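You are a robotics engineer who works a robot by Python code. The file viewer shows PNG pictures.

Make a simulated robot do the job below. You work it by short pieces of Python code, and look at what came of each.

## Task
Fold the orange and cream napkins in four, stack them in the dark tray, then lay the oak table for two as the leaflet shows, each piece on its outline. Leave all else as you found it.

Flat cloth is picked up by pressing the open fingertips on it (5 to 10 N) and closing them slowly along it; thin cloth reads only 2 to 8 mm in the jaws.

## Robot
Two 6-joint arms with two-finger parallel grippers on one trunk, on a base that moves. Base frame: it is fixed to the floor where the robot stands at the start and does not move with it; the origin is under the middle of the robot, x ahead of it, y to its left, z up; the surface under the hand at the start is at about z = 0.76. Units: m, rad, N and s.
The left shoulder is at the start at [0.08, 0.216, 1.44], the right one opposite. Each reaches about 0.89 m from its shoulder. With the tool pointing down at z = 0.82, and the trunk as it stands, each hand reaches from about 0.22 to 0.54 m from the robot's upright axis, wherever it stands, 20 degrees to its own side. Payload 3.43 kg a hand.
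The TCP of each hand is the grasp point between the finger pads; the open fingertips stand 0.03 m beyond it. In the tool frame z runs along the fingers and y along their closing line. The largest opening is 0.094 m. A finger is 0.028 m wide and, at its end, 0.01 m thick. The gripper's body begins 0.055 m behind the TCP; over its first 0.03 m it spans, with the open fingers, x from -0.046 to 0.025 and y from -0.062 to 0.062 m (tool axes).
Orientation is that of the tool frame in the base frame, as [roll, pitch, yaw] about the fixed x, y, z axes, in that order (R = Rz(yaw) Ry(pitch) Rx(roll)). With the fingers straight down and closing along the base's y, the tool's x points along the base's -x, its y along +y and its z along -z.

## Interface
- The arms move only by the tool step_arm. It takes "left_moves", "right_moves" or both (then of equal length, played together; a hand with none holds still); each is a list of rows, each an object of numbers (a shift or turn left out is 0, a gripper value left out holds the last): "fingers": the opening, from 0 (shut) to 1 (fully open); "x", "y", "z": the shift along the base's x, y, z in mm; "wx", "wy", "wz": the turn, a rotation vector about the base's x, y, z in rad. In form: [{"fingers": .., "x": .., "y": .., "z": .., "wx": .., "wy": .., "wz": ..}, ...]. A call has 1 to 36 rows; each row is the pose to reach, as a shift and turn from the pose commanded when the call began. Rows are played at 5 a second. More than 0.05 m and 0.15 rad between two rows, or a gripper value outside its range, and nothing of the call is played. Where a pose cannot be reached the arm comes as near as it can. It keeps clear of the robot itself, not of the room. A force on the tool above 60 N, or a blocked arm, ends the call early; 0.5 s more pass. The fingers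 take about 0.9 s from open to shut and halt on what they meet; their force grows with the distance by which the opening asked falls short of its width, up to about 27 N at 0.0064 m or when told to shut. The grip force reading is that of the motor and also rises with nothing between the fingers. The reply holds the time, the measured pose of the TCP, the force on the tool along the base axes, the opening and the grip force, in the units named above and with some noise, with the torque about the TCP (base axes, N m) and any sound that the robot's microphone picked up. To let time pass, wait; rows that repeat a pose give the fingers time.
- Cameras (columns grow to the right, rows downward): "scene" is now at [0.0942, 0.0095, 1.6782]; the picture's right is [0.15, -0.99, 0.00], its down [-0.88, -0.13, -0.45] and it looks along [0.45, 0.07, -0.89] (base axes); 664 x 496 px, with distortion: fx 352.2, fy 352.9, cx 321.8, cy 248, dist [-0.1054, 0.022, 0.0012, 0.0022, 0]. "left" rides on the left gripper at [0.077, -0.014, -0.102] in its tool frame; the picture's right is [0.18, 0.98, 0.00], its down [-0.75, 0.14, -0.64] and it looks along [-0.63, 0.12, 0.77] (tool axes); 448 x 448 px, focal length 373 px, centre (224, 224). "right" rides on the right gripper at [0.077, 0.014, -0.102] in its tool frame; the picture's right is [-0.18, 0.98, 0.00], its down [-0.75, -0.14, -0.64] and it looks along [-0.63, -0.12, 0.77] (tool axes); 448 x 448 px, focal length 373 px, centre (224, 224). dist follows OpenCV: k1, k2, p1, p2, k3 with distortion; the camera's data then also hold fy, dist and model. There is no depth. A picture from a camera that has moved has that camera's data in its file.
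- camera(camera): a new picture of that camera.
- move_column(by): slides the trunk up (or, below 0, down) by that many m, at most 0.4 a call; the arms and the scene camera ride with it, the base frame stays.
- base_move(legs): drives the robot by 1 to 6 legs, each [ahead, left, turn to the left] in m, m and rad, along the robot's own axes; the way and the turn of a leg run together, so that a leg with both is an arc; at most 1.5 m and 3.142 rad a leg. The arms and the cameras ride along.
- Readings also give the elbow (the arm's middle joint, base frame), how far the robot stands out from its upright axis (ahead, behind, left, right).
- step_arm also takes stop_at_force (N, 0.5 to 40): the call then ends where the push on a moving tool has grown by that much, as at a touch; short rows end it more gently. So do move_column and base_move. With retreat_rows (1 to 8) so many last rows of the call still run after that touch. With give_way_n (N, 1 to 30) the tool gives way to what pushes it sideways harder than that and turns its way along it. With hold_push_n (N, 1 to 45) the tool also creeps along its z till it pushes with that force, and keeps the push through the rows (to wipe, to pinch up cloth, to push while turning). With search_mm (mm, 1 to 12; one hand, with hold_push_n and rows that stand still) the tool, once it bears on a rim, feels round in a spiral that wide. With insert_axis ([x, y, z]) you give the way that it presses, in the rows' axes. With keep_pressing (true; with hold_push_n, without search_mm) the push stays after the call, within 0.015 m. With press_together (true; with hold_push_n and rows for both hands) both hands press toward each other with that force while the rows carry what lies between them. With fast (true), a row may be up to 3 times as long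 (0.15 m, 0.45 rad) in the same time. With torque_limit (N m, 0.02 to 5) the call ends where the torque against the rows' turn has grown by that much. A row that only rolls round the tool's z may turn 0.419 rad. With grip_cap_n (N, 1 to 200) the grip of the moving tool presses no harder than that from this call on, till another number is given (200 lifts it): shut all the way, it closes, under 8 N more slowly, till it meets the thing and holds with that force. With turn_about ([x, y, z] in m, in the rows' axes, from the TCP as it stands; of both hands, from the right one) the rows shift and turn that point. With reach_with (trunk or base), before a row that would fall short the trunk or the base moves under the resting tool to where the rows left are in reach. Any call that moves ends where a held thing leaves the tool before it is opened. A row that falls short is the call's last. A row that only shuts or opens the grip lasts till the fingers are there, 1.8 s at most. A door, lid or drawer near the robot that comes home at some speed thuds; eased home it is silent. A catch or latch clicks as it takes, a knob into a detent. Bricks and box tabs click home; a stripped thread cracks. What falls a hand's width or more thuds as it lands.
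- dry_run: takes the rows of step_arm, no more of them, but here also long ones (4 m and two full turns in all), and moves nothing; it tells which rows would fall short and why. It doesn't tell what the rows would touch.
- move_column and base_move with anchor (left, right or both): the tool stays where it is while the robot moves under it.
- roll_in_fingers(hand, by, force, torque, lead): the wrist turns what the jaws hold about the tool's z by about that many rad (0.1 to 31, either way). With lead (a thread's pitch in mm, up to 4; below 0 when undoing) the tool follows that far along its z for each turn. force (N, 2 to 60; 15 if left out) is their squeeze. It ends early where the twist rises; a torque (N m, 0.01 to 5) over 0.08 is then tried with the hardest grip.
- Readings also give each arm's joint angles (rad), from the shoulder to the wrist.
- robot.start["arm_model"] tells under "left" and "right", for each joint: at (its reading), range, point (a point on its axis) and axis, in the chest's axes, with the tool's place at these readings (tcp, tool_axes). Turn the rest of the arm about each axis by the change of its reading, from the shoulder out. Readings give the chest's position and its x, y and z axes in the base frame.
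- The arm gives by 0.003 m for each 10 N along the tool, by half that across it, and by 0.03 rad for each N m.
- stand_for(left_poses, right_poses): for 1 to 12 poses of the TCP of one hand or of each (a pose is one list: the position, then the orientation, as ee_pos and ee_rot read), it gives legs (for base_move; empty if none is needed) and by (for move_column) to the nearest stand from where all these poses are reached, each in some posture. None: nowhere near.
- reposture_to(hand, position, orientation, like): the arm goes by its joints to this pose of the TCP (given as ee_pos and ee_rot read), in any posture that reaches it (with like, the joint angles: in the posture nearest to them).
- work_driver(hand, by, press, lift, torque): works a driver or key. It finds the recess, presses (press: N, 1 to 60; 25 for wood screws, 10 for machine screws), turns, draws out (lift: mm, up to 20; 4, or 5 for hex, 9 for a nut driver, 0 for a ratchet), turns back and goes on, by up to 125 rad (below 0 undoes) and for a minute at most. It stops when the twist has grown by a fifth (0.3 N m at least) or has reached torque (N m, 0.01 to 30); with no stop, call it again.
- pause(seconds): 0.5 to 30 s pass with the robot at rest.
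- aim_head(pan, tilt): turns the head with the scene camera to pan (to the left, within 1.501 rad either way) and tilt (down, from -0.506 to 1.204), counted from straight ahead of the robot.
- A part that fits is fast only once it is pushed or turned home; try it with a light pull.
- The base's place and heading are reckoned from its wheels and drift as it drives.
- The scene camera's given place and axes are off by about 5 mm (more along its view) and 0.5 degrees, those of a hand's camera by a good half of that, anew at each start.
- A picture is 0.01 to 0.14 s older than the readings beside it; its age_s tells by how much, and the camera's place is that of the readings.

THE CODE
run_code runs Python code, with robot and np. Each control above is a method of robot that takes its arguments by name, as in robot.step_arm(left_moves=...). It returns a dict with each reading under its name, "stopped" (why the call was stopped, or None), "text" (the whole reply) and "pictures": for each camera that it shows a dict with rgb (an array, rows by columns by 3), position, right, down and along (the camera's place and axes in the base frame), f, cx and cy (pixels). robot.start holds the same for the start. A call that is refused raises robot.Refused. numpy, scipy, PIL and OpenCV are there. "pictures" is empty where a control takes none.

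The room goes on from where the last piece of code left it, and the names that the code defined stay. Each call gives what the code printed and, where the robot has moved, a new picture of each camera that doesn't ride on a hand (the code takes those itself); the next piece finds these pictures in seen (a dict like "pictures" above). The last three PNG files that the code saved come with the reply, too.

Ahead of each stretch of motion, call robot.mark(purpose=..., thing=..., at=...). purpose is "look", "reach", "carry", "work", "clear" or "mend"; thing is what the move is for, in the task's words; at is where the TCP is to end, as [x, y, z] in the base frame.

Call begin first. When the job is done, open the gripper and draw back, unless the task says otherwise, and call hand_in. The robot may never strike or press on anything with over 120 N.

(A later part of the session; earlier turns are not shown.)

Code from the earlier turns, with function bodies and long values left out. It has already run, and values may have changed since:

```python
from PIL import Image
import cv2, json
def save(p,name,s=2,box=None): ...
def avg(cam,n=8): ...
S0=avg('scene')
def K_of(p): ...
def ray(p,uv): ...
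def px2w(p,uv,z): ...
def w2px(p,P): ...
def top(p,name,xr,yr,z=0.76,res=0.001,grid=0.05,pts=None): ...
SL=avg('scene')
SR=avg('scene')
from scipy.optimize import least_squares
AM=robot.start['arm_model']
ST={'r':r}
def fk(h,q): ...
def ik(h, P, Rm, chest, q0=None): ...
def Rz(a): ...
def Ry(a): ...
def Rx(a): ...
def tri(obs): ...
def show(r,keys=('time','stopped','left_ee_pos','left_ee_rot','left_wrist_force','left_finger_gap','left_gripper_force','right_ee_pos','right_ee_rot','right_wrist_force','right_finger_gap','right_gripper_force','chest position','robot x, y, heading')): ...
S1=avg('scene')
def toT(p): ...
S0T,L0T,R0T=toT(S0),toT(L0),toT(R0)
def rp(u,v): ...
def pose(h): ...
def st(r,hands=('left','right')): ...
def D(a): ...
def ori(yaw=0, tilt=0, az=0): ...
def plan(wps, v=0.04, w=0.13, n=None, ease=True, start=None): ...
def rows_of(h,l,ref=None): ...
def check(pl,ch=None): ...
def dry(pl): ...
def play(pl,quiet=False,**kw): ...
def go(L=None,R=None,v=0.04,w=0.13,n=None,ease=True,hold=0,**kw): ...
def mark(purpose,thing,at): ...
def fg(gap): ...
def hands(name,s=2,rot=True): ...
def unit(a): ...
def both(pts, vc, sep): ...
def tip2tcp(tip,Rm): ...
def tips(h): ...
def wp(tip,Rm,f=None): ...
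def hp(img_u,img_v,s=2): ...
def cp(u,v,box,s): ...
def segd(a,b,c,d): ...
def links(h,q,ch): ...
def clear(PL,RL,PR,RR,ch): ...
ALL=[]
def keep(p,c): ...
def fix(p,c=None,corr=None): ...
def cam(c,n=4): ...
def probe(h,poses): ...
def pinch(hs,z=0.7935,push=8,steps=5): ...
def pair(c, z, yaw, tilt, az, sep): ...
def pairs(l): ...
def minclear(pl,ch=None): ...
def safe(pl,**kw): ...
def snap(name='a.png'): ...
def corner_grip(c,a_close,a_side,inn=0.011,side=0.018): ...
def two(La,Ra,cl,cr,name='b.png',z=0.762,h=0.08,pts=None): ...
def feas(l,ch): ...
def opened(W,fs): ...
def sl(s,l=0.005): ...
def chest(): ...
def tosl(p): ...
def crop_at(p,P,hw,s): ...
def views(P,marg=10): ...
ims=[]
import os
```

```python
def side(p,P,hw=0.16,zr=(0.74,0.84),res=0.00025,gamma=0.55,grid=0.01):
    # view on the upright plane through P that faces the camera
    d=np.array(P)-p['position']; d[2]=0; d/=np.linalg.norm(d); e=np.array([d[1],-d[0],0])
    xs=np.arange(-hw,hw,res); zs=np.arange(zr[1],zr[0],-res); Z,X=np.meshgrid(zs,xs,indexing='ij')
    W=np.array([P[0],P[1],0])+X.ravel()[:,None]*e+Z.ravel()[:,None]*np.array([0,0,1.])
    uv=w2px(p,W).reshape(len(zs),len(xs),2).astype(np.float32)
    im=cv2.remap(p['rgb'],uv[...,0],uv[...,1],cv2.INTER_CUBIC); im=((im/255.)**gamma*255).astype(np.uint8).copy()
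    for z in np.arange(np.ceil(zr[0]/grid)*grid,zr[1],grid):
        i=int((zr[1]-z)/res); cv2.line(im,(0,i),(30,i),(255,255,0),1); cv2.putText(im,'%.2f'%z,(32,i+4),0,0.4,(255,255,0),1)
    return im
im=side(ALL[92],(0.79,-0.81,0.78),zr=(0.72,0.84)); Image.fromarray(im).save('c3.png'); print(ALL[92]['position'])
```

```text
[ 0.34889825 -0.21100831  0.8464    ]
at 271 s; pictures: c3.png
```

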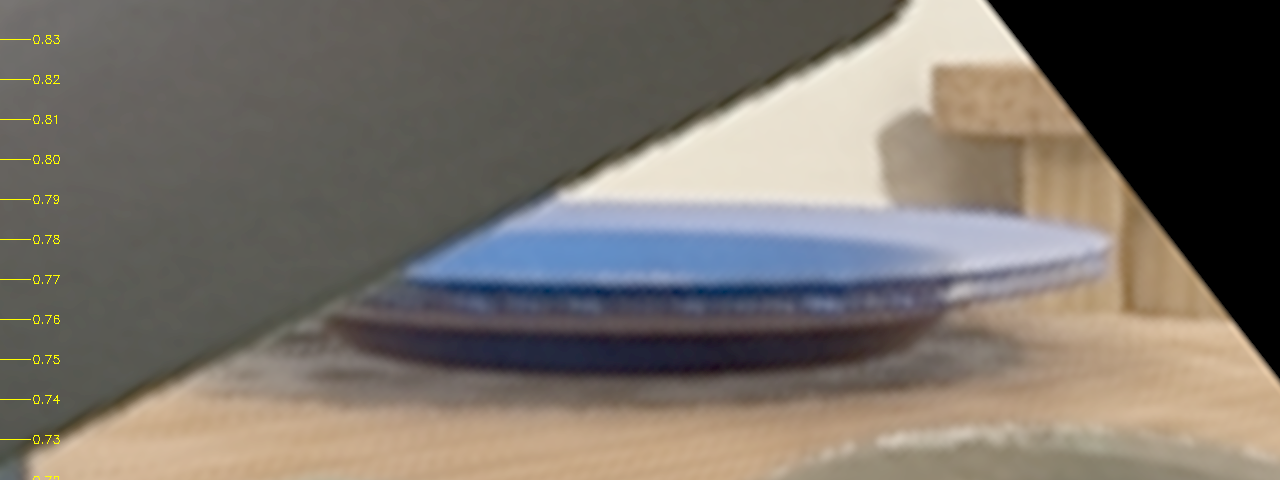

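```python
r=ST['r']
print([ (k,r[k]) for k in r if k not in ('text','pictures') and not k.startswith(('left_','right_'))])
print(robot.start['text'][:2500])
```

```text
[('stopped', None), ('time', 271.2), ("left joints allow a turn about the tool's z of", [1.571, -4.189]), ("right joints allow a turn about the tool's z of", [4.189, -1.571]), ('trunk travel left (down, up)', [-0.549, 0.291]), ('robot x, y, heading', [0.1951, -0.3956, 0.239]), ('stands out', [0.85, 0.41, 0.36, 0.36]), ('chest position', [0.1934, -0.3959, 1.2169]), ('chest axes', [[0.9712, 0.2383, -0.0004], [-0.2383, 0.9712, 0.0], [0.0004, 0.0001, 1.0]]), ('head pan, tilt', [0.0, 1.148])]
time: 0.0
left_ee_pos: [0.4843, 0.2431, 0.9667]
left_ee_rot: [-3.142, -0.002, -3.14]
left_wrist_force: [0.0, 0.0, 0.0]
left_moment: [0.0, 0.0, 0.0]
left_finger_gap: 0.094
left_gripper_force: 0.1
left_joint angles: [0.068, 0.168, 0.0, 1.785, 0.0, -1.953, -0.066]
left_elbow: [0.177, 0.222, 1.088]
right_ee_pos: [0.4404, -0.1364, 0.968]
right_ee_rot: [-3.142, 0.0, 3.142]
right_wrist_force: [0.0, 0.0, 0.0]
right_moment: [0.0, 0.0, 0.0]
right_finger_gap: 0.094
right_gripper_force: 0.1
right_joint angles: [-0.216, 0.072, 0.0, 1.909, 0.0, -1.981, 0.216]
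right_elbow: [0.141, -0.202, 1.081]
trunk travel left (down, up): [-0.771, 0.069]
robot x, y, heading: [-0.0008, 0.0004, 0.003]
stands out: [0.53, 0.33, 0.3, 0.3]
chest position: [0.0003, -0.0, 1.4393]
chest axes: [[1.0, 0.0, -0.0002], [0.0, 1.0, 0.0], [0.0002, 0.0, 1.0]]
head pan, tilt: [0.148, 1.103]
at 271 s; pictures: none, as the robot has not moved
```

```python
for k in ('S0','SL','SR'):
    p=globals()[k]; print(k,np.round(p['position'],2),np.round(p['along'],2))
Image.fromarray(np.vstack([np.hstack([S0['rgb'],SR['rgb']]),np.hstack([SL['rgb'],S1['rgb']])])).resize((1992,1488),Image.LANCZOS).save('c4.png')
```

```text
S0 [0.09 0.01 1.68] [ 0.45  0.07 -0.89]
SL [0.08 0.07 1.7 ] [ 0.38  0.59 -0.72]
SR [ 0.08 -0.07  1.7 ] [ 0.38 -0.59 -0.72]
at 271 s; pictures: c4.png
```

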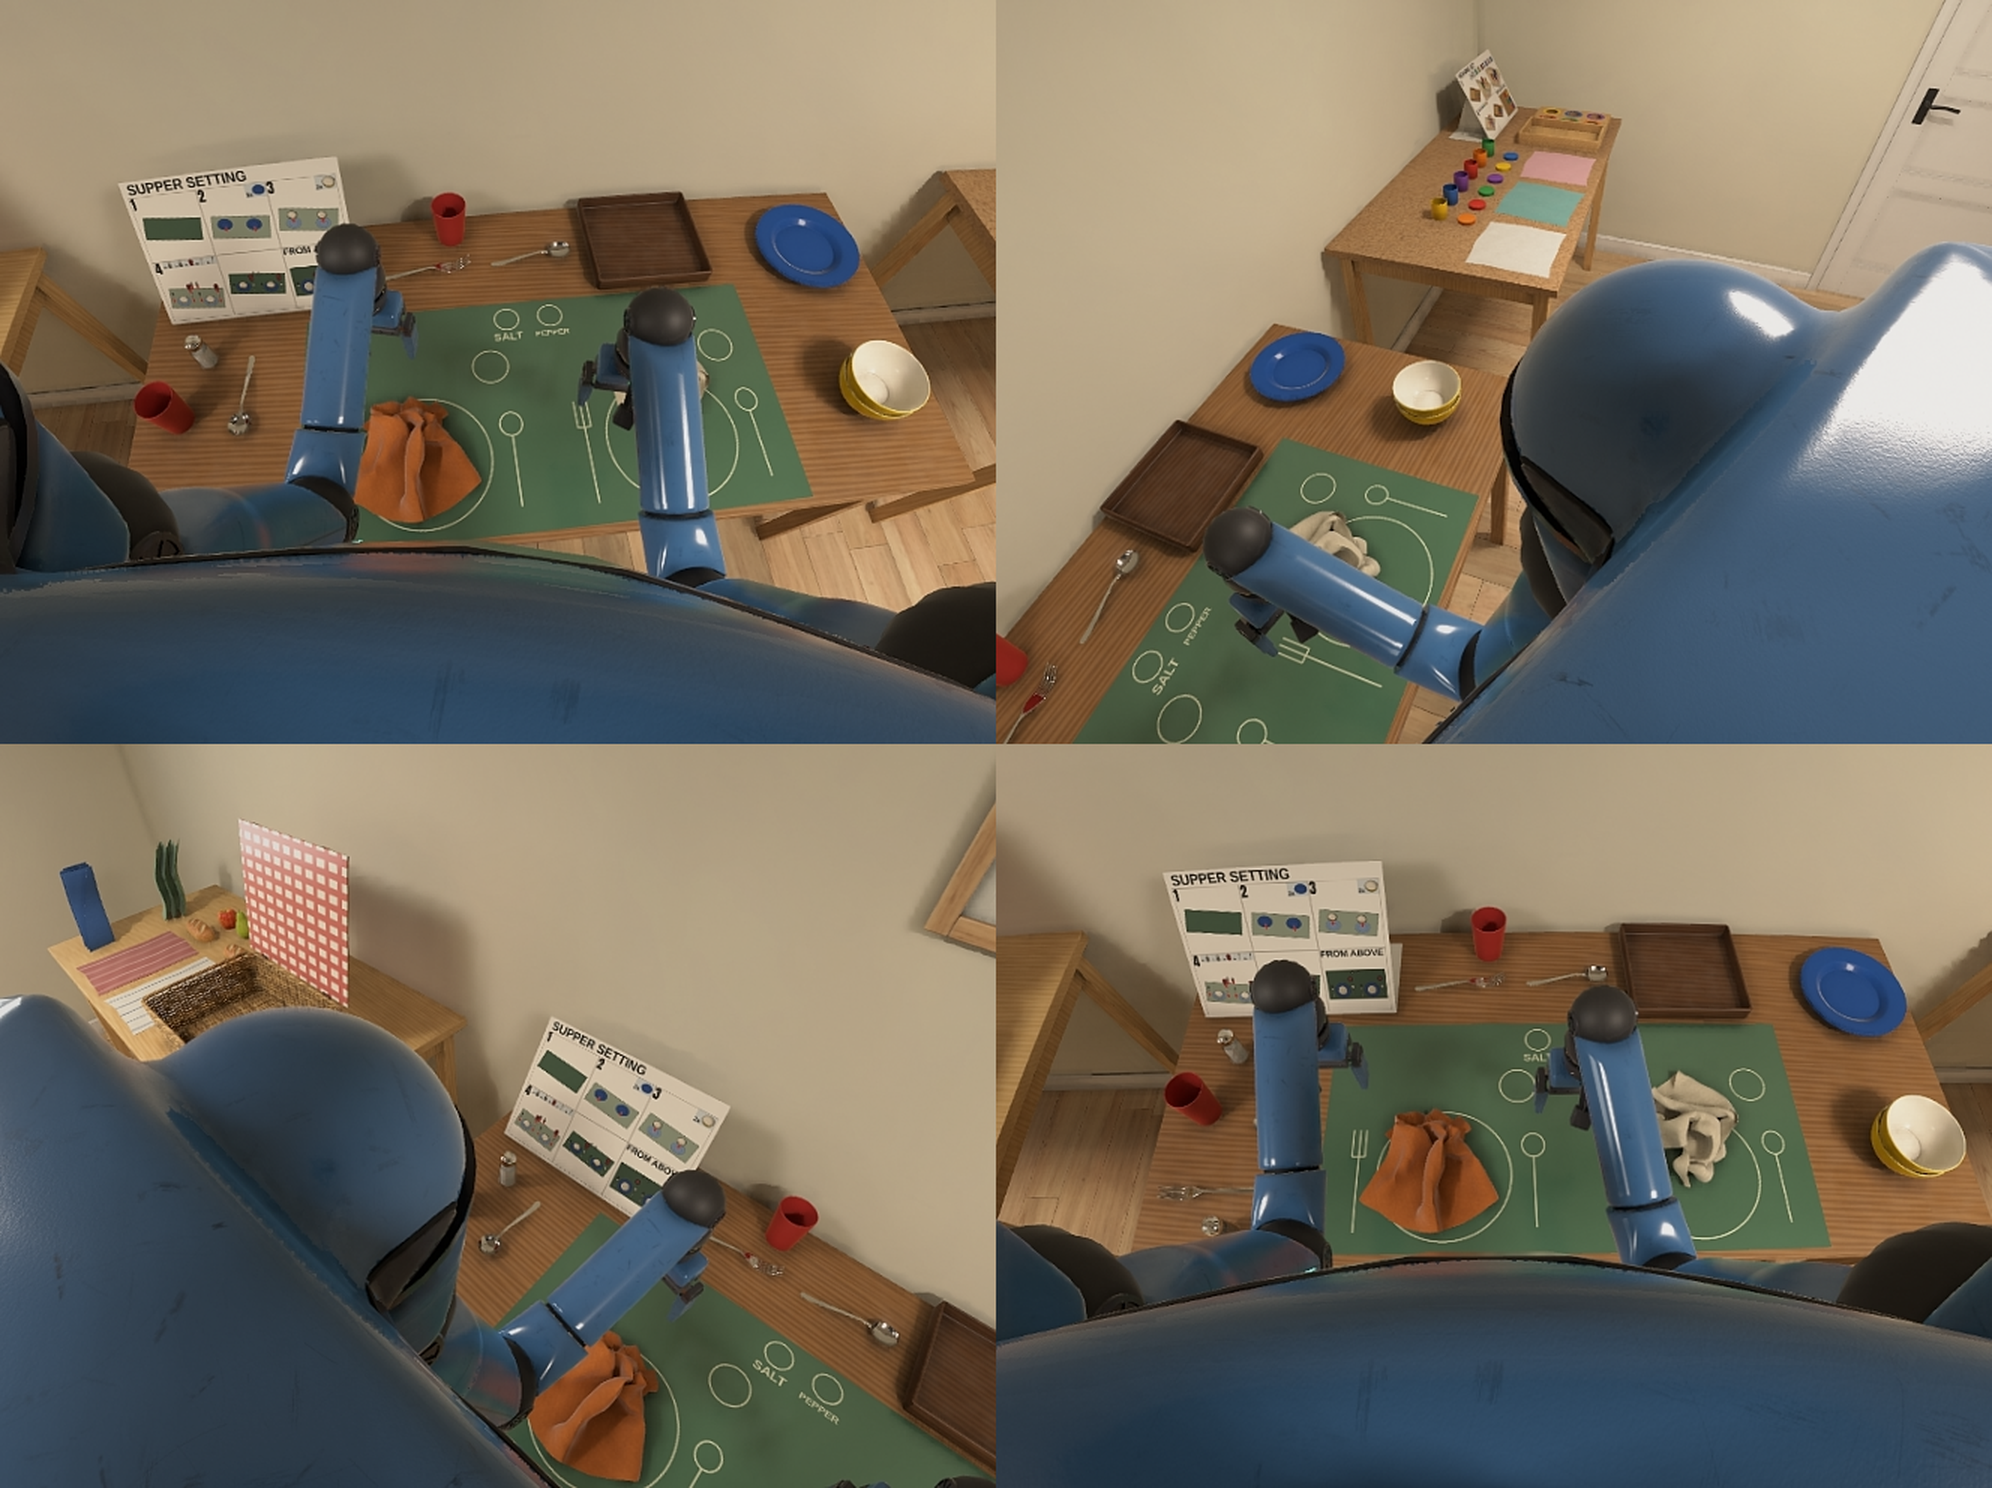

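```python
S0f=fix(dict(S0T)) if 'fixed' not in S0T else S0T
print('leg foot',np.round(px2w(S0T,np.array([[757/1.5,520/1.5],[762/1.5,539/1.5]]),0.0),3))
def blue_edge(p,P,hw=70):
    c=w2px(p,np.array([P]))[0]; a=p['rgb'].astype(float)
    m=((a[...,2]-a[...,0])>25).astype(np.uint8)
    n,lab=cv2.connectedComponents(m); k=lab[int(c[1]),int(c[0])]; m=(lab==k).astype(np.uint8)
    cs,_=cv2.findContours(m,cv2.RETR_EXTERNAL,cv2.CHAIN_APPROX_NONE); return max(cs,key=len)[:,0,:].astype(float)
def circ(xy):
    def f(x): return np.hypot(xy[:,0]-x[0],xy[:,1]-x[1])-x[2]
    s=least_squares(f,[*xy.mean(0),0.1],loss='cauchy',f_scale=0.002); return s.x,np.median(np.abs(s.fun))
for i in (12,76,96,109,122):
    p=ALL[i]; e=blue_edge(p,(0.79,-0.81,0.775)); W=px2w(p,e,0.781); d=np.hypot(W[:,0]-0.79,W[:,1]+0.81)
    x,res=circ(W[d<0.15,:2]); print(i,np.round(x,4),round(res,4),len(e),np.round(p['position'],3))
save(S0,'c5.png',5,(470,290,664,400))
```

```text
Traceback (most recent call last):
  File "code87", line 2, in <module>
    S0f=fix(dict(S0T)) if 'fixed' not in S0T else S0T
        ~~~^^^^^^^^^^^
  File "code23", line 4, in fix
    c=c or p['cam']; q=dict(p); raw=p.get('raw') or {k:np.array(p[k]) for k in ('position','right','down','along')}; q['raw']=raw
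           ~^^^^^^^
KeyError: 'cam'
at 271 s; pictures: none, as the robot has not moved
```

```python
print('leg foot',np.round(px2w(S0T,np.array([[757/1.5,520/1.5],[762/1.5,539/1.5]]),0.0),3))
def blue_edge(p,P,hw=70):
    c=w2px(p,np.array([P]))[0]; a=p['rgb'].astype(float)
    m=((a[...,2]-a[...,0])>25).astype(np.uint8)
    n,lab=cv2.connectedComponents(m); k=lab[int(c[1]),int(c[0])]; m=(lab==k).astype(np.uint8)
    cs,_=cv2.findContours(m,cv2.RETR_EXTERNAL,cv2.CHAIN_APPROX_NONE); return max(cs,key=len)[:,0,:].astype(float)
def circ(xy):
    def f(x): return np.hypot(xy[:,0]-x[0],xy[:,1]-x[1])-x[2]
    s=least_squares(f,[*xy.mean(0),0.1],loss='cauchy',f_scale=0.002); return s.x,np.median(np.abs(s.fun))
for i in (12,76,96,109,122):
    p=ALL[i]; e=blue_edge(p,(0.79,-0.81,0.775)); W=px2w(p,e,0.781); d=np.hypot(W[:,0]-0.79,W[:,1]+0.81)
    x,res=circ(W[d<0.15,:2]); print(i,np.round(x,4),round(res,4),len(e),np.round(p['position'],3))
save(S0,'c5.png',5,(470,290,664,400))
```

```text
leg foot [[ 0.322 -0.92   0.   ]
 [ 0.262 -0.918  0.   ]]
12 [ 0.7975 -0.8291  0.1194] 0.0013 192 [ 1.600e-01 -1.000e-03  1.605e+00]
76 [ 0.7933 -0.8162  0.1178] 0.001 213 [ 0.182 -0.431  1.605]
96 [ 0.7936 -0.8159  0.1182] 0.001 203 [ 0.133 -0.431  1.603]
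109 [ 0.7936 -0.816   0.1182] 0.001 203 [ 0.133 -0.432  1.603]
122 [ 0.7936 -0.8156  0.1181] 0.001 209 [ 0.181 -0.432  1.603]
at 271 s; pictures: c5.png
```

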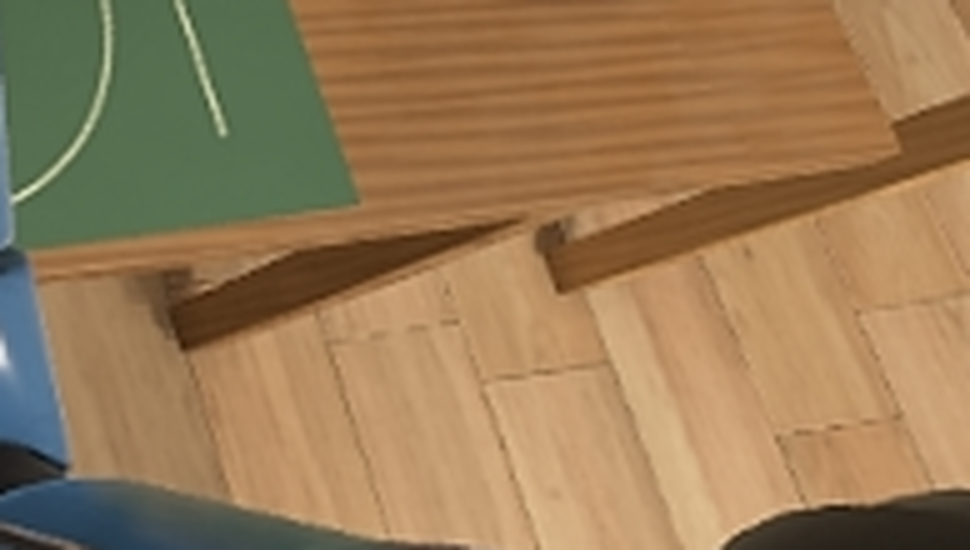

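```python
PC=np.array([0.7936,-0.816]); PR=0.1185
def rimpair(c,ztip,yaw,lean,ft,w,extra=0.0,az=None):
    # both hands at the ends of a diameter, closing along the rim; lean>0: tips lean outward; ft: forward tilt
    e=unit(90+yaw); d=np.sqrt(PR**2-(w/2)**2)+0.014+extra; m=np.array([c[0],c[1],ztip]); out=[]
    for s in (1,-1):
        Rm=ori(-90*s+yaw,lean,90*s+yaw)
        Rm=Rz(D(yaw))@Ry(-D(ft))@Rz(-D(yaw))@Rm
        out.append(wp(m+s*e*d,Rm,fg(w)))
    return out
qL=ST['r']['left_joint angles']; qR=ST['r']['right_joint angles']
for ch in ((0.10,-0.575,1.22,0),(0.10,-0.575,1.17,0),(0.10,-0.52,1.2,D(-14)),(0.10,-0.55,1.2,D(-7)),(0.10,-0.55,1.15,D(-7))):
  for ft in (0,8):
    o=[]
    for yaw in (-30,-20,-10,0,10):
        a,b=rimpair(PC,0.766,yaw,-3,ft,0.045)
        qa,ea,_=ik('left',a[0],a[1],ch,qL); qb,eb,_=ik('right',b[0],b[1],ch,qR)
        o.append('%d:%.3f/%.3f(%.2f,%.2f)'%(yaw,ea,eb,qa[3],qb[3]))
    print(np.round(ch,2),ft,' '.join(o))
print(AM['left']['range'])
```

```text
[ 0.1  -0.57  1.22  0.  ] 0 -30:0.080/0.000(0.22,1.20) -20:0.062/0.000(0.22,1.04) -10:0.045/0.000(0.22,0.85) 0:0.029/0.000(0.22,0.57) 10:0.014/0.008(0.22,0.22)
[ 0.1  -0.57  1.22  0.  ] 8 -30:0.059/0.000(0.22,1.36) -20:0.041/0.000(0.22,1.24) -10:0.024/0.000(0.22,1.09) 0:0.010/0.000(0.22,0.90) 10:0.000/0.000(0.42,0.65)
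[ 0.1  -0.57  1.17  0.  ] 0 -30:0.070/0.000(0.22,1.29) -20:0.052/0.000(0.22,1.15) -10:0.035/0.000(0.22,0.98) 0:0.019/0.000(0.22,0.76) 10:0.004/0.000(0.22,0.39)
[ 0.1  -0.57  1.17  0.  ] 8 -30:0.048/0.000(0.22,1.45) -20:0.030/0.000(0.22,1.33) -10:0.014/0.000(0.22,1.19) 0:0.000/0.000(0.35,1.03) 10:0.000/0.000(0.68,0.82)
[ 0.1  -0.52  1.2  -0.24] 0 -30:0.054/0.000(0.22,0.77) -20:0.036/0.000(0.22,0.39) -10:0.020/0.015(0.22,0.22) 0:0.004/0.032(0.22,0.22) 10:0.000/0.048(0.61,0.22)
[ 0.1  -0.52  1.2  -0.24] 8 -30:0.032/0.000(0.22,1.03) -20:0.015/0.000(0.22,0.84) -10:0.000/0.000(0.34,0.54) 0:0.000/0.011(0.70,0.22) 10:0.000/0.029(0.86,0.22)
[ 0.1  -0.55  1.2  -0.12] 0 -30:0.063/0.000(0.22,1.05) -20:0.046/0.000(0.22,0.86) -10:0.029/0.000(0.22,0.58) 0:0.013/0.009(0.22,0.22) 10:0.000/0.025(0.34,0.22)
[ 0.1  -0.55  1.2  -0.12] 8 -30:0.042/0.000(0.22,1.24) -20:0.024/0.000(0.22,1.10) -10:0.008/0.000(0.22,0.92) 0:0.000/0.000(0.53,0.67) 10:0.000/0.005(0.75,0.22)
[ 0.1  -0.55  1.15 -0.12] 0 -30:0.054/0.000(0.22,1.15) -20:0.037/0.000(0.22,0.98) -10:0.020/0.000(0.22,0.75) 0:0.004/0.000(0.22,0.29) 10:0.000/0.016(0.63,0.22)
[ 0.1  -0.55  1.15 -0.12] 8 -30:0.032/0.000(0.22,1.33) -20:0.015/0.000(0.22,1.19) -10:0.000/0.000(0.36,1.03) 0:0.000/0.000(0.72,0.82) 10:0.000/0.000(0.89,0.48)
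[[-1.8675, 1.8675], [-1.15192, 2.16421], [0.0, 0.0], [0.03491, 2.56563], [-2.86234, 2.86234], [-2.00713, 2.00713], [-3.00197, 3.00197]]
at 271 s; pictures: none, as the robot has not moved
```

```python
def f2(c,z,yaw,lean,w,ch):
    a,b=rimpair(c,z,yaw,lean,0,w)
    qa,ea,la=ik('left',a[0],a[1],ch,qL); qb,eb,lb=ik('right',b[0],b[1],ch,qR)
    lk=[links('left',qa,ch),links('right',qb,ch)]
    cl=min(segd(*x,*y) for x in lk[0].values() for y in lk[1].values())
    return '%.3f/%.3f el(%.2f,%.2f) wp(%.2f,%.2f) sh(%.2f,%.2f) ez(%.2f,%.2f) cl%.2f'%(ea,eb,qa[3],qb[3],qa[5],qb[5],qa[1],qb[1],la[2],lb[2],cl)
for cz in (1.22,1.26,1.30):
    for yaw in (-10,0,10): print(cz,yaw,f2((0.65,-0.71),0.766,yaw,-8,0.08,(0.09,-0.431,cz,0)))
print()
for cz in (1.30,1.35,1.40):
  for ub in (-0.10,-0.03):
    ch=(ub,-0.155,cz,0)
    print(cz,ub,'R-8',f2((0.388,-0.383),0.766,0,-8,0.08,ch)); print('      R+8',f2((0.388,-0.383),0.776,0,8,0.08,ch)); print('      mid',f2((0.388,-0.155),0.81,0,8,0.08,ch))
```

```text
1.22 -10 0.000/0.000 el(0.86,1.50) wp(-1.62,-1.99) sh(0.82,0.46) ez(1.00,0.91) cl0.28
1.22 0 0.000/0.000 el(1.04,1.37) wp(-1.69,-1.97) sh(0.72,0.54) ez(0.97,0.93) cl0.28
1.22 10 0.000/0.000 el(1.18,1.25) wp(-1.72,-1.93) sh(0.65,0.61) ez(0.95,0.94) cl0.26
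1.26 -10 0.000/0.000 el(0.70,1.41) wp(-1.49,-1.88) sh(0.84,0.44) ez(1.05,0.95) cl0.28
1.26 0 0.000/0.000 el(0.92,1.28) wp(-1.56,-1.85) sh(0.72,0.52) ez(1.01,0.96) cl0.28
1.26 10 0.000/0.000 el(1.07,1.15) wp(-1.61,-1.82) sh(0.64,0.60) ez(0.99,0.98) cl0.26
1.3 -10 0.000/0.000 el(0.41,1.30) wp(-1.28,-1.76) sh(0.92,0.43) ez(1.11,0.99) cl0.28
1.3 0 0.000/0.000 el(0.76,1.17) wp(-1.42,-1.73) sh(0.74,0.51) ez(1.06,1.00) cl0.28
1.3 10 0.000/0.000 el(0.93,1.02) wp(-1.48,-1.69) sh(0.65,0.60) ez(1.03,1.02) cl0.26

1.3 -0.1 R-8 0.000/0.000 el(1.33,1.56) wp(-1.66,-1.87) sh(0.41,0.25) ez(0.98,0.96) cl0.28
      R+8 0.000/0.000 el(1.15,1.67) wp(-1.78,-1.83) sh(0.54,0.20) ez(1.01,0.95) cl0.18
      mid 0.000/0.000 el(1.73,1.73) wp(-2.00,-2.00) sh(0.23,0.23) ez(0.96,0.96) cl0.19
1.3 -0.03 R-8 0.000/0.000 el(1.56,1.79) wp(-1.72,-1.93) sh(0.25,0.08) ez(0.96,0.94) cl0.28
      R+8 0.000/0.000 el(1.40,1.89) wp(-1.88,-1.86) sh(0.38,0.01) ez(0.98,0.94) cl0.18
      mid 0.009/0.009 el(1.97,1.97) wp(-2.01,-2.01) sh(0.03,0.03) ez(0.94,0.94) cl0.19
1.35 -0.1 R-8 0.000/0.000 el(1.16,1.42) wp(-1.50,-1.71) sh(0.42,0.24) ez(1.03,1.01) cl0.28
      R+8 0.000/0.000 el(0.96,1.53) wp(-1.61,-1.68) sh(0.56,0.18) ez(1.06,1.00) cl0.18
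      mid 0.000/0.000 el(1.61,1.61) wp(-1.85,-1.85) sh(0.20,0.20) ez(1.00,1.00) cl0.19
1.35 -0.03 R-8 0.000/0.000 el(1.42,1.65) wp(-1.57,-1.77) sh(0.24,0.06) ez(1.01,0.99) cl0.28
      R+8 0.000/0.000 el(1.25,1.76) wp(-1.73,-1.71) sh(0.38,-0.00) ez(1.03,0.99) cl0.18
      mid 0.000/0.000 el(1.84,1.84) wp(-1.90,-1.90) sh(0.02,0.02) ez(0.99,0.99) cl0.19
1.4 -0.1 R-8 0.000/0.000 el(0.94,1.24) wp(-1.32,-1.55) sh(0.45,0.26) ez(1.09,1.06) cl0.28
      R+8 0.000/0.000 el(0.68,1.36) wp(-1.40,-1.52) sh(0.62,0.19) ez(1.13,1.05) cl0.18
      mid 0.000/0.000 el(1.46,1.46) wp(-1.70,-1.70) sh(0.20,0.20) ez(1.05,1.05) cl0.19
1.4 -0.03 R-8 0.000/0.000 el(1.24,1.48) wp(-1.41,-1.62) sh(0.26,0.07) ez(1.06,1.04) cl0.28
      R+8 0.000/0.000 el(1.06,1.60) wp(-1.56,-1.55) sh(0.40,-0.00) ez(1.08,1.04) cl0.18
      mid 0.000/0.000 el(1.69,1.69) wp(-1.75,-1.75) sh(0.01,0.01) ez(1.04,1.04) cl0.19
at 271 s; pictures: none, as the robot has not moved
```

```python
mark('clear','cream napkin',(0.904,-0.43,0.95))
r=robot.move_column(by=0.09); st(r)
mark('reach','blue plates',(0.775,-0.792,0.83))
RD1=ori(90,15,0)
Lw=rimpair((0.65,-0.71),0.86,5,-8,0,0.08,extra=0.05)[0]
pl=plan({'left':[wp((0.78,-0.43,0.90),ori(-88,18,0),fg(0.055)),Lw],
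         'right':[wp((0.84,-0.70,0.885),ori(90,24,0),fg(0.028)),wp((0.782,-0.792,0.802),RD1,fg(0.028))]},v=0.04)
check(pl); minclear(pl)
r=safe(pl)
La,Ra=hands('h.png')
S=cam('scene')
```

```text
t=272.9 stopped=None chest=[0.091, -0.431, 1.306, -0.006]
  L p=[0.9043, -0.3548, 0.9493] z=[0.543, 0.001, -0.839] y=[0.839, 0.001, 0.543] F=[-1.3, -0.6, 0.8] M=[0.05, 0.08, 0.08] gap=0.0275 grip=0.0 elbowz=1.12
  R p=[0.9043, -0.5042, 0.9487] z=[0.54, 0.0, -0.842] y=[-0.842, -0.001, -0.54] F=[-0.2, 0.8, -1.5] M=[-0.09, 0.0, 0.18] gap=0.0275 grip=0.0 elbowz=1.13
check left rows 11 worst 0.0000 bad [] min elbow z 1.02 max joint step 0.11 q_end [-0.55, 0.58, 0.0, 1.33, 0.12, -1.82, -0.89]
check right rows 11 worst 0.0000 bad [] min elbow z 1.04 max joint step 0.15 q_end [0.25, 0.66, 0.0, 0.99, 0.07, -1.39, -1.83]
clear [0.161, 0.191, 0.219, 0.242, 0.257, 0.267, 0.274, 0.274, 0.266, 0.254, 0.248]
t=275.5 stopped=None chest=[0.091, -0.431, 1.306, -0.006]
  L p=[0.634, -0.5318, 0.8907] z=[0.015, -0.137, -0.99] y=[0.996, 0.084, 0.004] F=[-0.3, 0.6, 2.8] M=[-0.19, 0.11, -0.12] gap=0.0785 grip=0.0 elbowz=1.02
  R p=[0.7737, -0.793, 0.8317] z=[0.261, 0.006, -0.965] y=[-0.965, 0.005, -0.261] F=[2.3, 2.6, 0.2] M=[-0.22, 0.38, -0.21] gap=0.0275 grip=0.0 elbowz=1.04
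at 275 s; pictures: scene, h.png
```

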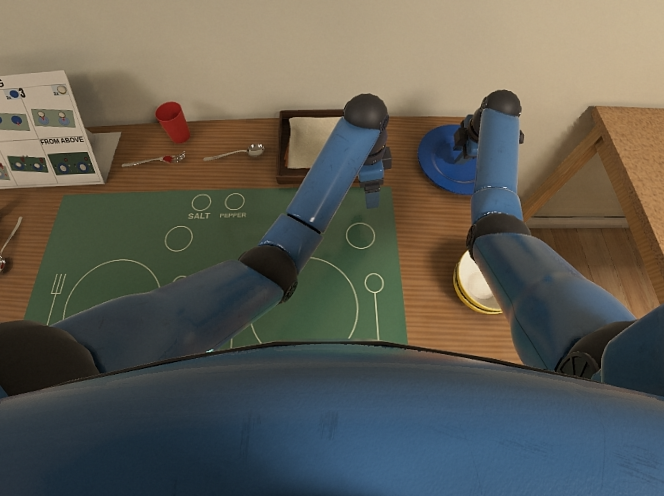

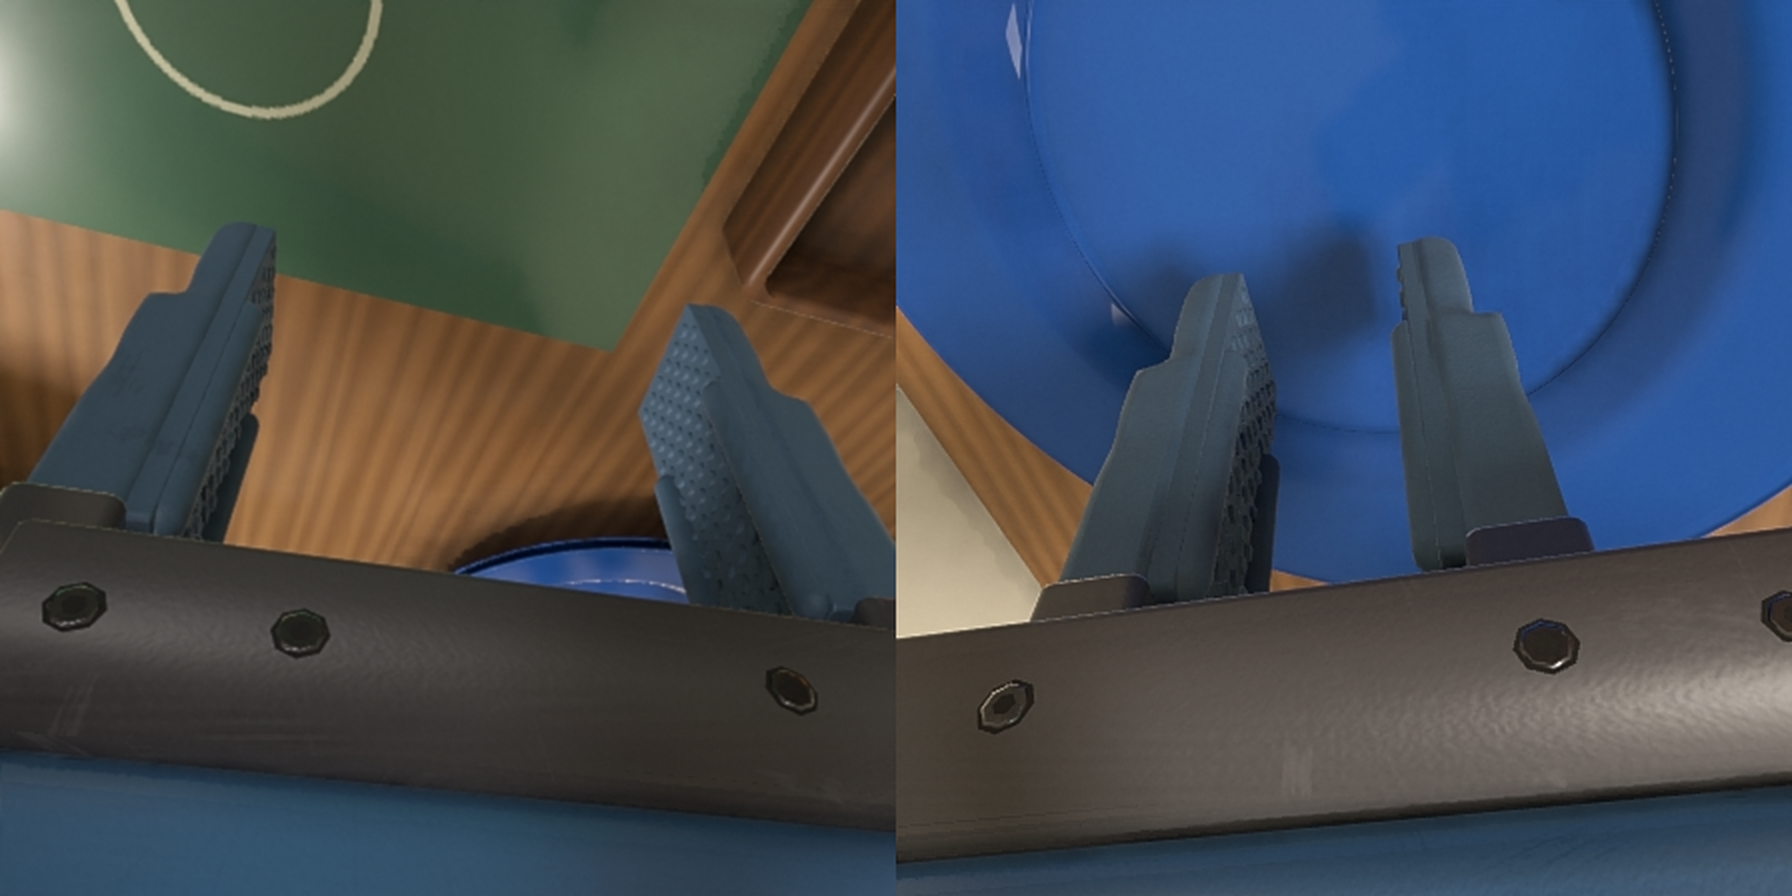

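```python
pts=[(1032,10),(1028,80),(1040,170),(1075,255),(1125,320),(1300,420),(1380,432),(1540,385),(1620,310),(1665,215),(1678,120),(1662,20)]
for z in (0.766,0.770,0.775):
    W=np.array([px2w(Ra,hp(*q),z) for q in pts]); print(z,circ(W[:,:2]))
pts=[(898,392),(960,455),(1045,512),(1300,578),(1720,537),(1790,492)]
for z in (0.778,0.782,0.787):
    W=np.array([px2w(Ra,hp(*q),z) for q in pts]); print('rim',z,circ(W[:,:2]))
im=Image.fromarray(((La['rgb']/255.)**0.5*255).astype(np.uint8)).crop((215,245,355,305)).resize((1680,720),Image.BICUBIC); im.save('c6.png')
print(La['position'])
```

```text
0.766 (array([ 0.79118096, -0.80587476,  0.07443199]), np.float64(0.000527708585239102))
0.77 (array([ 0.78967717, -0.80744759,  0.07257831]), np.float64(0.000513623185391443))
0.775 (array([ 0.7877969 , -0.80941424,  0.07026099]), np.float64(0.0004961700630169083))
rim 0.778 (array([ 0.81125341, -0.79705196,  0.14446897]), np.float64(0.0009323603073501385))
rim 0.782 (array([ 0.80908799, -0.79909456,  0.14063343]), np.float64(0.0009230380375569308))
rim 0.787 (array([ 0.80638028, -0.80164717,  0.13583795]), np.float64(0.000910453243895909))
[ 0.60805443 -0.44424867  0.98107012]
at 275 s; pictures: c6.png
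```

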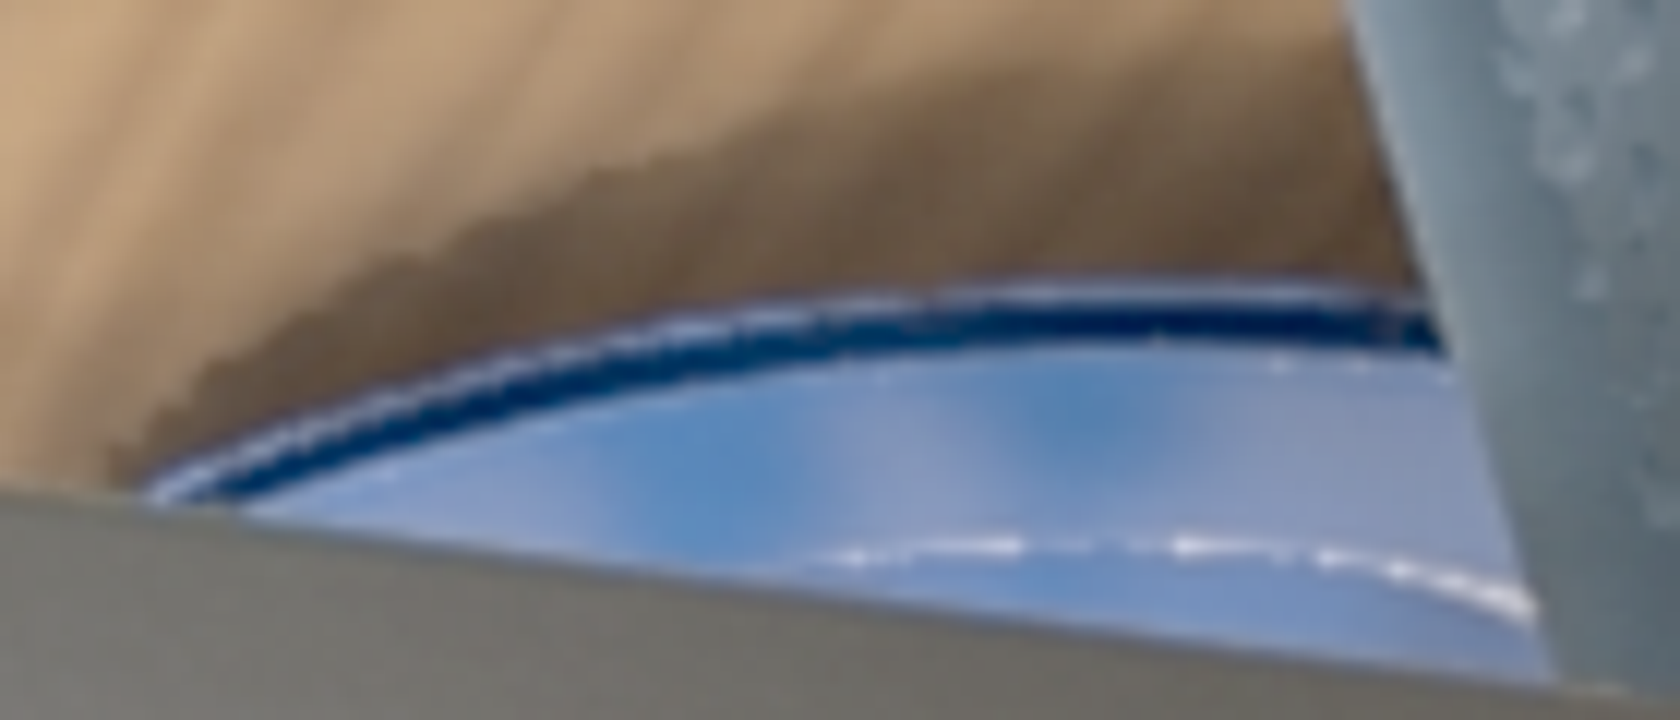

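```python
mark('reach','blue plates',(0.772,-0.79,0.80))
r=go(R=[wp((0.778,-0.788,0.768),RD1,None)],v=0.01,ease=False,stop_at_force=6)
print('tips',tips('right'))
p,Rm=pose('right'); zf=tips('right')[2]
dlt=np.array([-0.14,0.0975,0])
mark('work','blue plates',p+dlt)
r=go(R=[(p+dlt,Rm,None)],v=0.011,hold_push_n=9)
print('tips',tips('right'))
La,Ra=hands('h.png')
```

```text
t=277.4 stopped=stopped in row 4 (right hand): the force on the tool changed by as much as was asked; the commanded pose now lies on the row's line, as far along as the tool got chest=[0.09, -0.431, 1.306, -0.006]
  R p=[0.7709, -0.7889, 0.8062] z=[0.257, 0.001, -0.966] y=[-0.966, -0.005, -0.257] F=[2.7, 1.8, -0.4] M=[-0.13, 0.27, -0.06] gap=0.0274 grip=0.0 elbowz=1.04
tips [ 0.77860762 -0.78889059  0.77720516]
t=281.2 stopped=None chest=[0.09, -0.431, 1.306, -0.007]
  R p=[0.6375, -0.6939, 0.8059] z=[0.276, -0.006, -0.961] y=[-0.961, -0.005, -0.276] F=[10.3, -6.0, 17.1] M=[0.04, 0.34, 0.14] gap=0.0251 grip=0.0 elbowz=0.96
tips [ 0.64576545 -0.69410192  0.77706567]
at 281 s; pictures: scene, h.png
```

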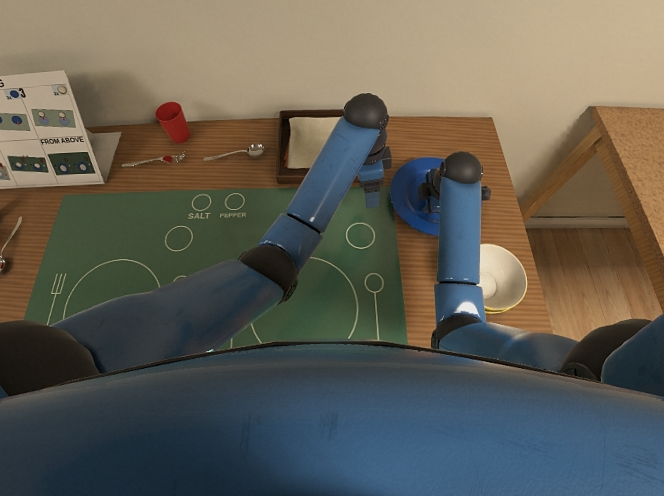

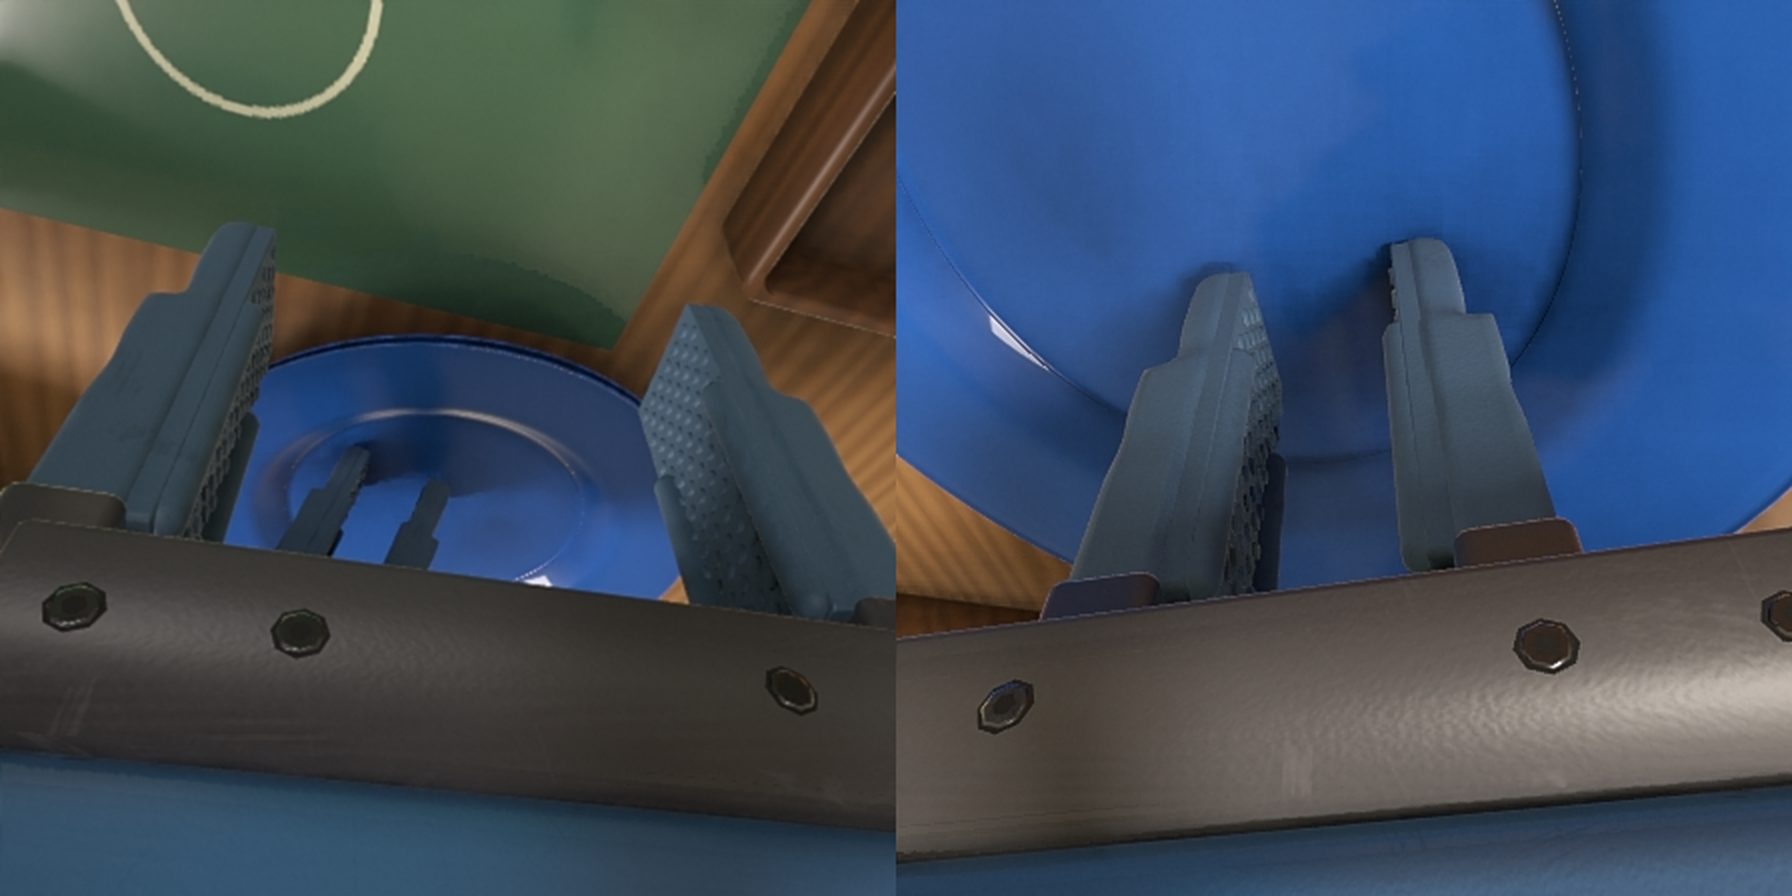

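```python
def on_pad(p,h,uv,y):
    P,Rm=pose(h); o=Rm.T@(p['position']-P); d=Rm.T@ray(p,uv)[0]; t=(y-o[1])/d[1]; return o+t*d
g=ST['r']['left_finger_gap']
for q in [(691,305),(639,412),(662,478),(716,378),(657,487),(703,392),(690,600),(800,612)]:
    print(q,np.round(on_pad(La,'left',hp(*q),g/2)*1000,1))
Lp=[(275,361),(340,343),(420,340),(500,349),(570,371),(635,405),(668,598),(680,585),(243,470),(238,535)]
Rp=[(898,457),(960,502),(1030,542),(1075,560),(1735,531),(1790,485)]
for z in (0.778,0.782,0.786):
    W=np.array([px2w(La,hp(*q),z) for q in Lp[:8]]+[px2w(Ra,hp(*q),z) for q in Rp]); x,res=circ(W[:,:2]); print(z,np.round(x,4),res,np.round((np.hypot(W[:,0]-x[0],W[:,1]-x[1])-x[2])*1000,1))
fl=[(900,183),(940,250),(1000,322),(1060,378),(1122,412),(1290,458),(1380,455),(1515,362),(1560,290),(1578,200),(1578,110),(1558,10)]
W=np.array([px2w(Ra,hp(*q),0.771) for q in fl]); print('floor',circ(W[:,:2]))
save(La,'c7.png',6,(100,140,400,320))
```

```text
(691, 305) [16.3 39.2 22.9]
(639, 412) [-10.8  39.2  24.8]
(662, 478) [-10.3  39.2   3.4]
(716, 378) [13.9 39.3  2.2]
(657, 487) [-12.8  39.2   3.5]
(703, 392) [ 9.6 39.3  4.1]
(690, 600) [-13.5  39.2 -23.2]
(800, 612) [  9.4  39.2 -43.1]
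0.778 [ 0.6794 -0.7304  0.1427] 0.012303775251675003 [-11.8 -12.8 -15.8 -17.9 -20.4 -21.8 -20.3 -20.8  -0.4   1.4   1.6  -0.5
   1.4  -0.1]
0.782 [ 0.6771 -0.7534  0.1513] 0.0028251195140317625 [ -1.2   0.9   0.3  -0.5  -2.8  -5.4 -29.2 -26.7  -0.5   3.6   6.1   5.2
   2.8  -0.4]
0.786 [ 0.6728 -0.7314  0.1324] 0.0009573477036285555 [  0.2   1.2   0.1  -0.7  -2.3  -3.5 -11.4 -10.6   0.5   1.9   1.8  -0.3
   0.6  -0.7]
floor (array([ 0.67074537, -0.72124409,  0.0727052 ]), np.float64(0.00042257212153484075))
at 281 s; pictures: c7.png
```

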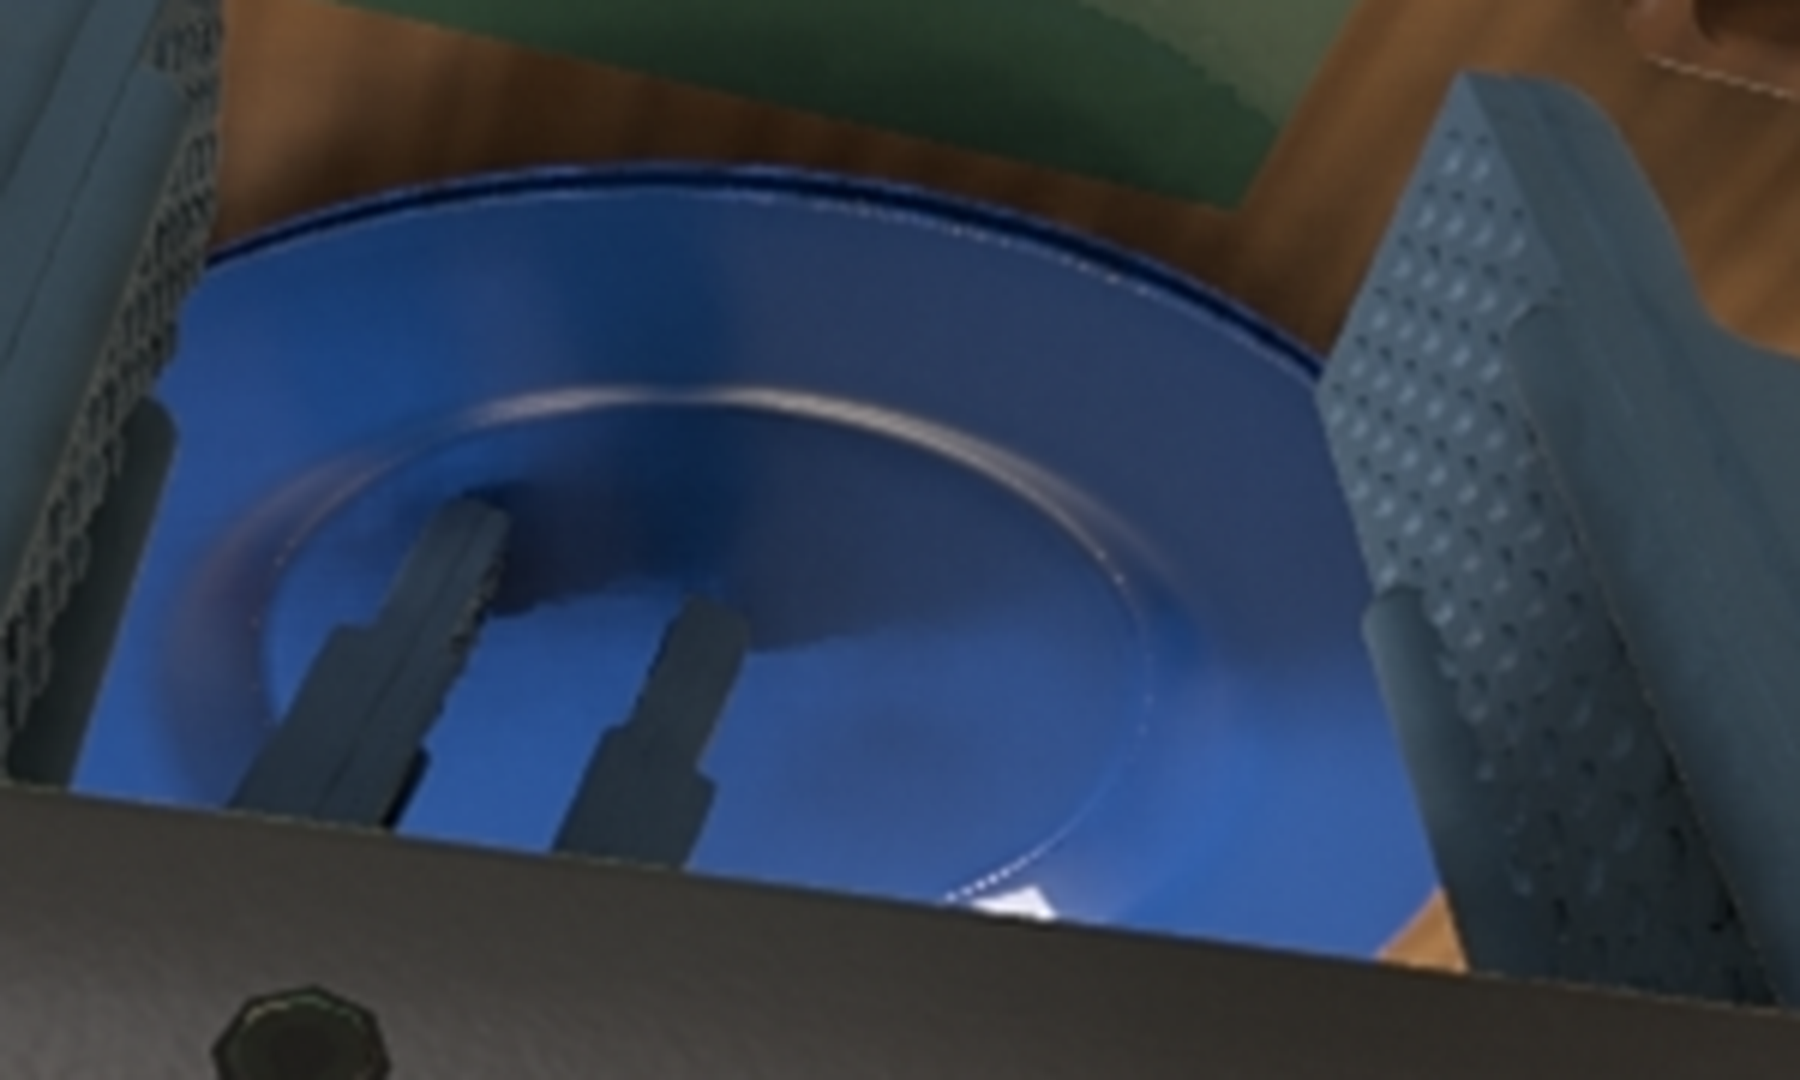

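```python
S=cam('scene',6)
box=(100,140,400,320)
Lrim=[cp(*q,box,6) for q in [(215,272),(350,232),(500,200),(700,188),(880,208),(1000,237),(1140,290),(1240,340),(1310,385)]]
Lfar=[cp(*q,box,6) for q in [(1378,955),(1440,888)]]
Lfl=[cp(*q,box,6) for q in [(1105,555),(1125,585),(1150,690),(1135,745),(1060,835),(1000,875),(950,898),(280,560),(258,622),(272,725)]]
Rrim=[hp(*q) for q in Rp]; Rfl=[hp(*q) for q in fl]
def rad(p,uvs,z,c): W=px2w(p,np.array(uvs),z); return np.hypot(W[:,0]-c[0],W[:,1]-c[1])
def f(x):
    c=x[:2]; return np.r_[rad(La,Lrim+Lfar,x[2],c)-x[3],rad(Ra,Rrim,x[2],c)-x[3],rad(La,Lfl,x[4],c)-x[5],rad(Ra,Rfl,x[4],c)-x[5]]
s=least_squares(f,[0.67,-0.72,0.783,0.12,0.771,0.072]); print(np.round(s.x,4)); print(np.round(s.fun*1000,1))
top(S,'t.png',(0.5,0.85),(-0.9,-0.55),0.783,0.0004,pts=[s.x[:2]+s.x[3]*unit(a)[:2] for a in range(0,360,10)])
```

```text
[ 0.6697 -0.7171  0.7894  0.1189  0.7709  0.0701]
[-0.  -0.4  0.4  1.   0.7  0.3 -0.4 -0.6 -0.6 -1.9 -1.5  2.6  2.  -0.1
 -3.3  0.8  1.   0.1  0.1 -0.2 -0.6 -1.8 -2.  -2.2 -1.4 -1.9 -2.6  4.5
  3.4  1.8  1.6 -1.3 -3.  -0.5 -0.2  1.1  1.1  1.7  2.5]
at 281 s; pictures: t.png
```

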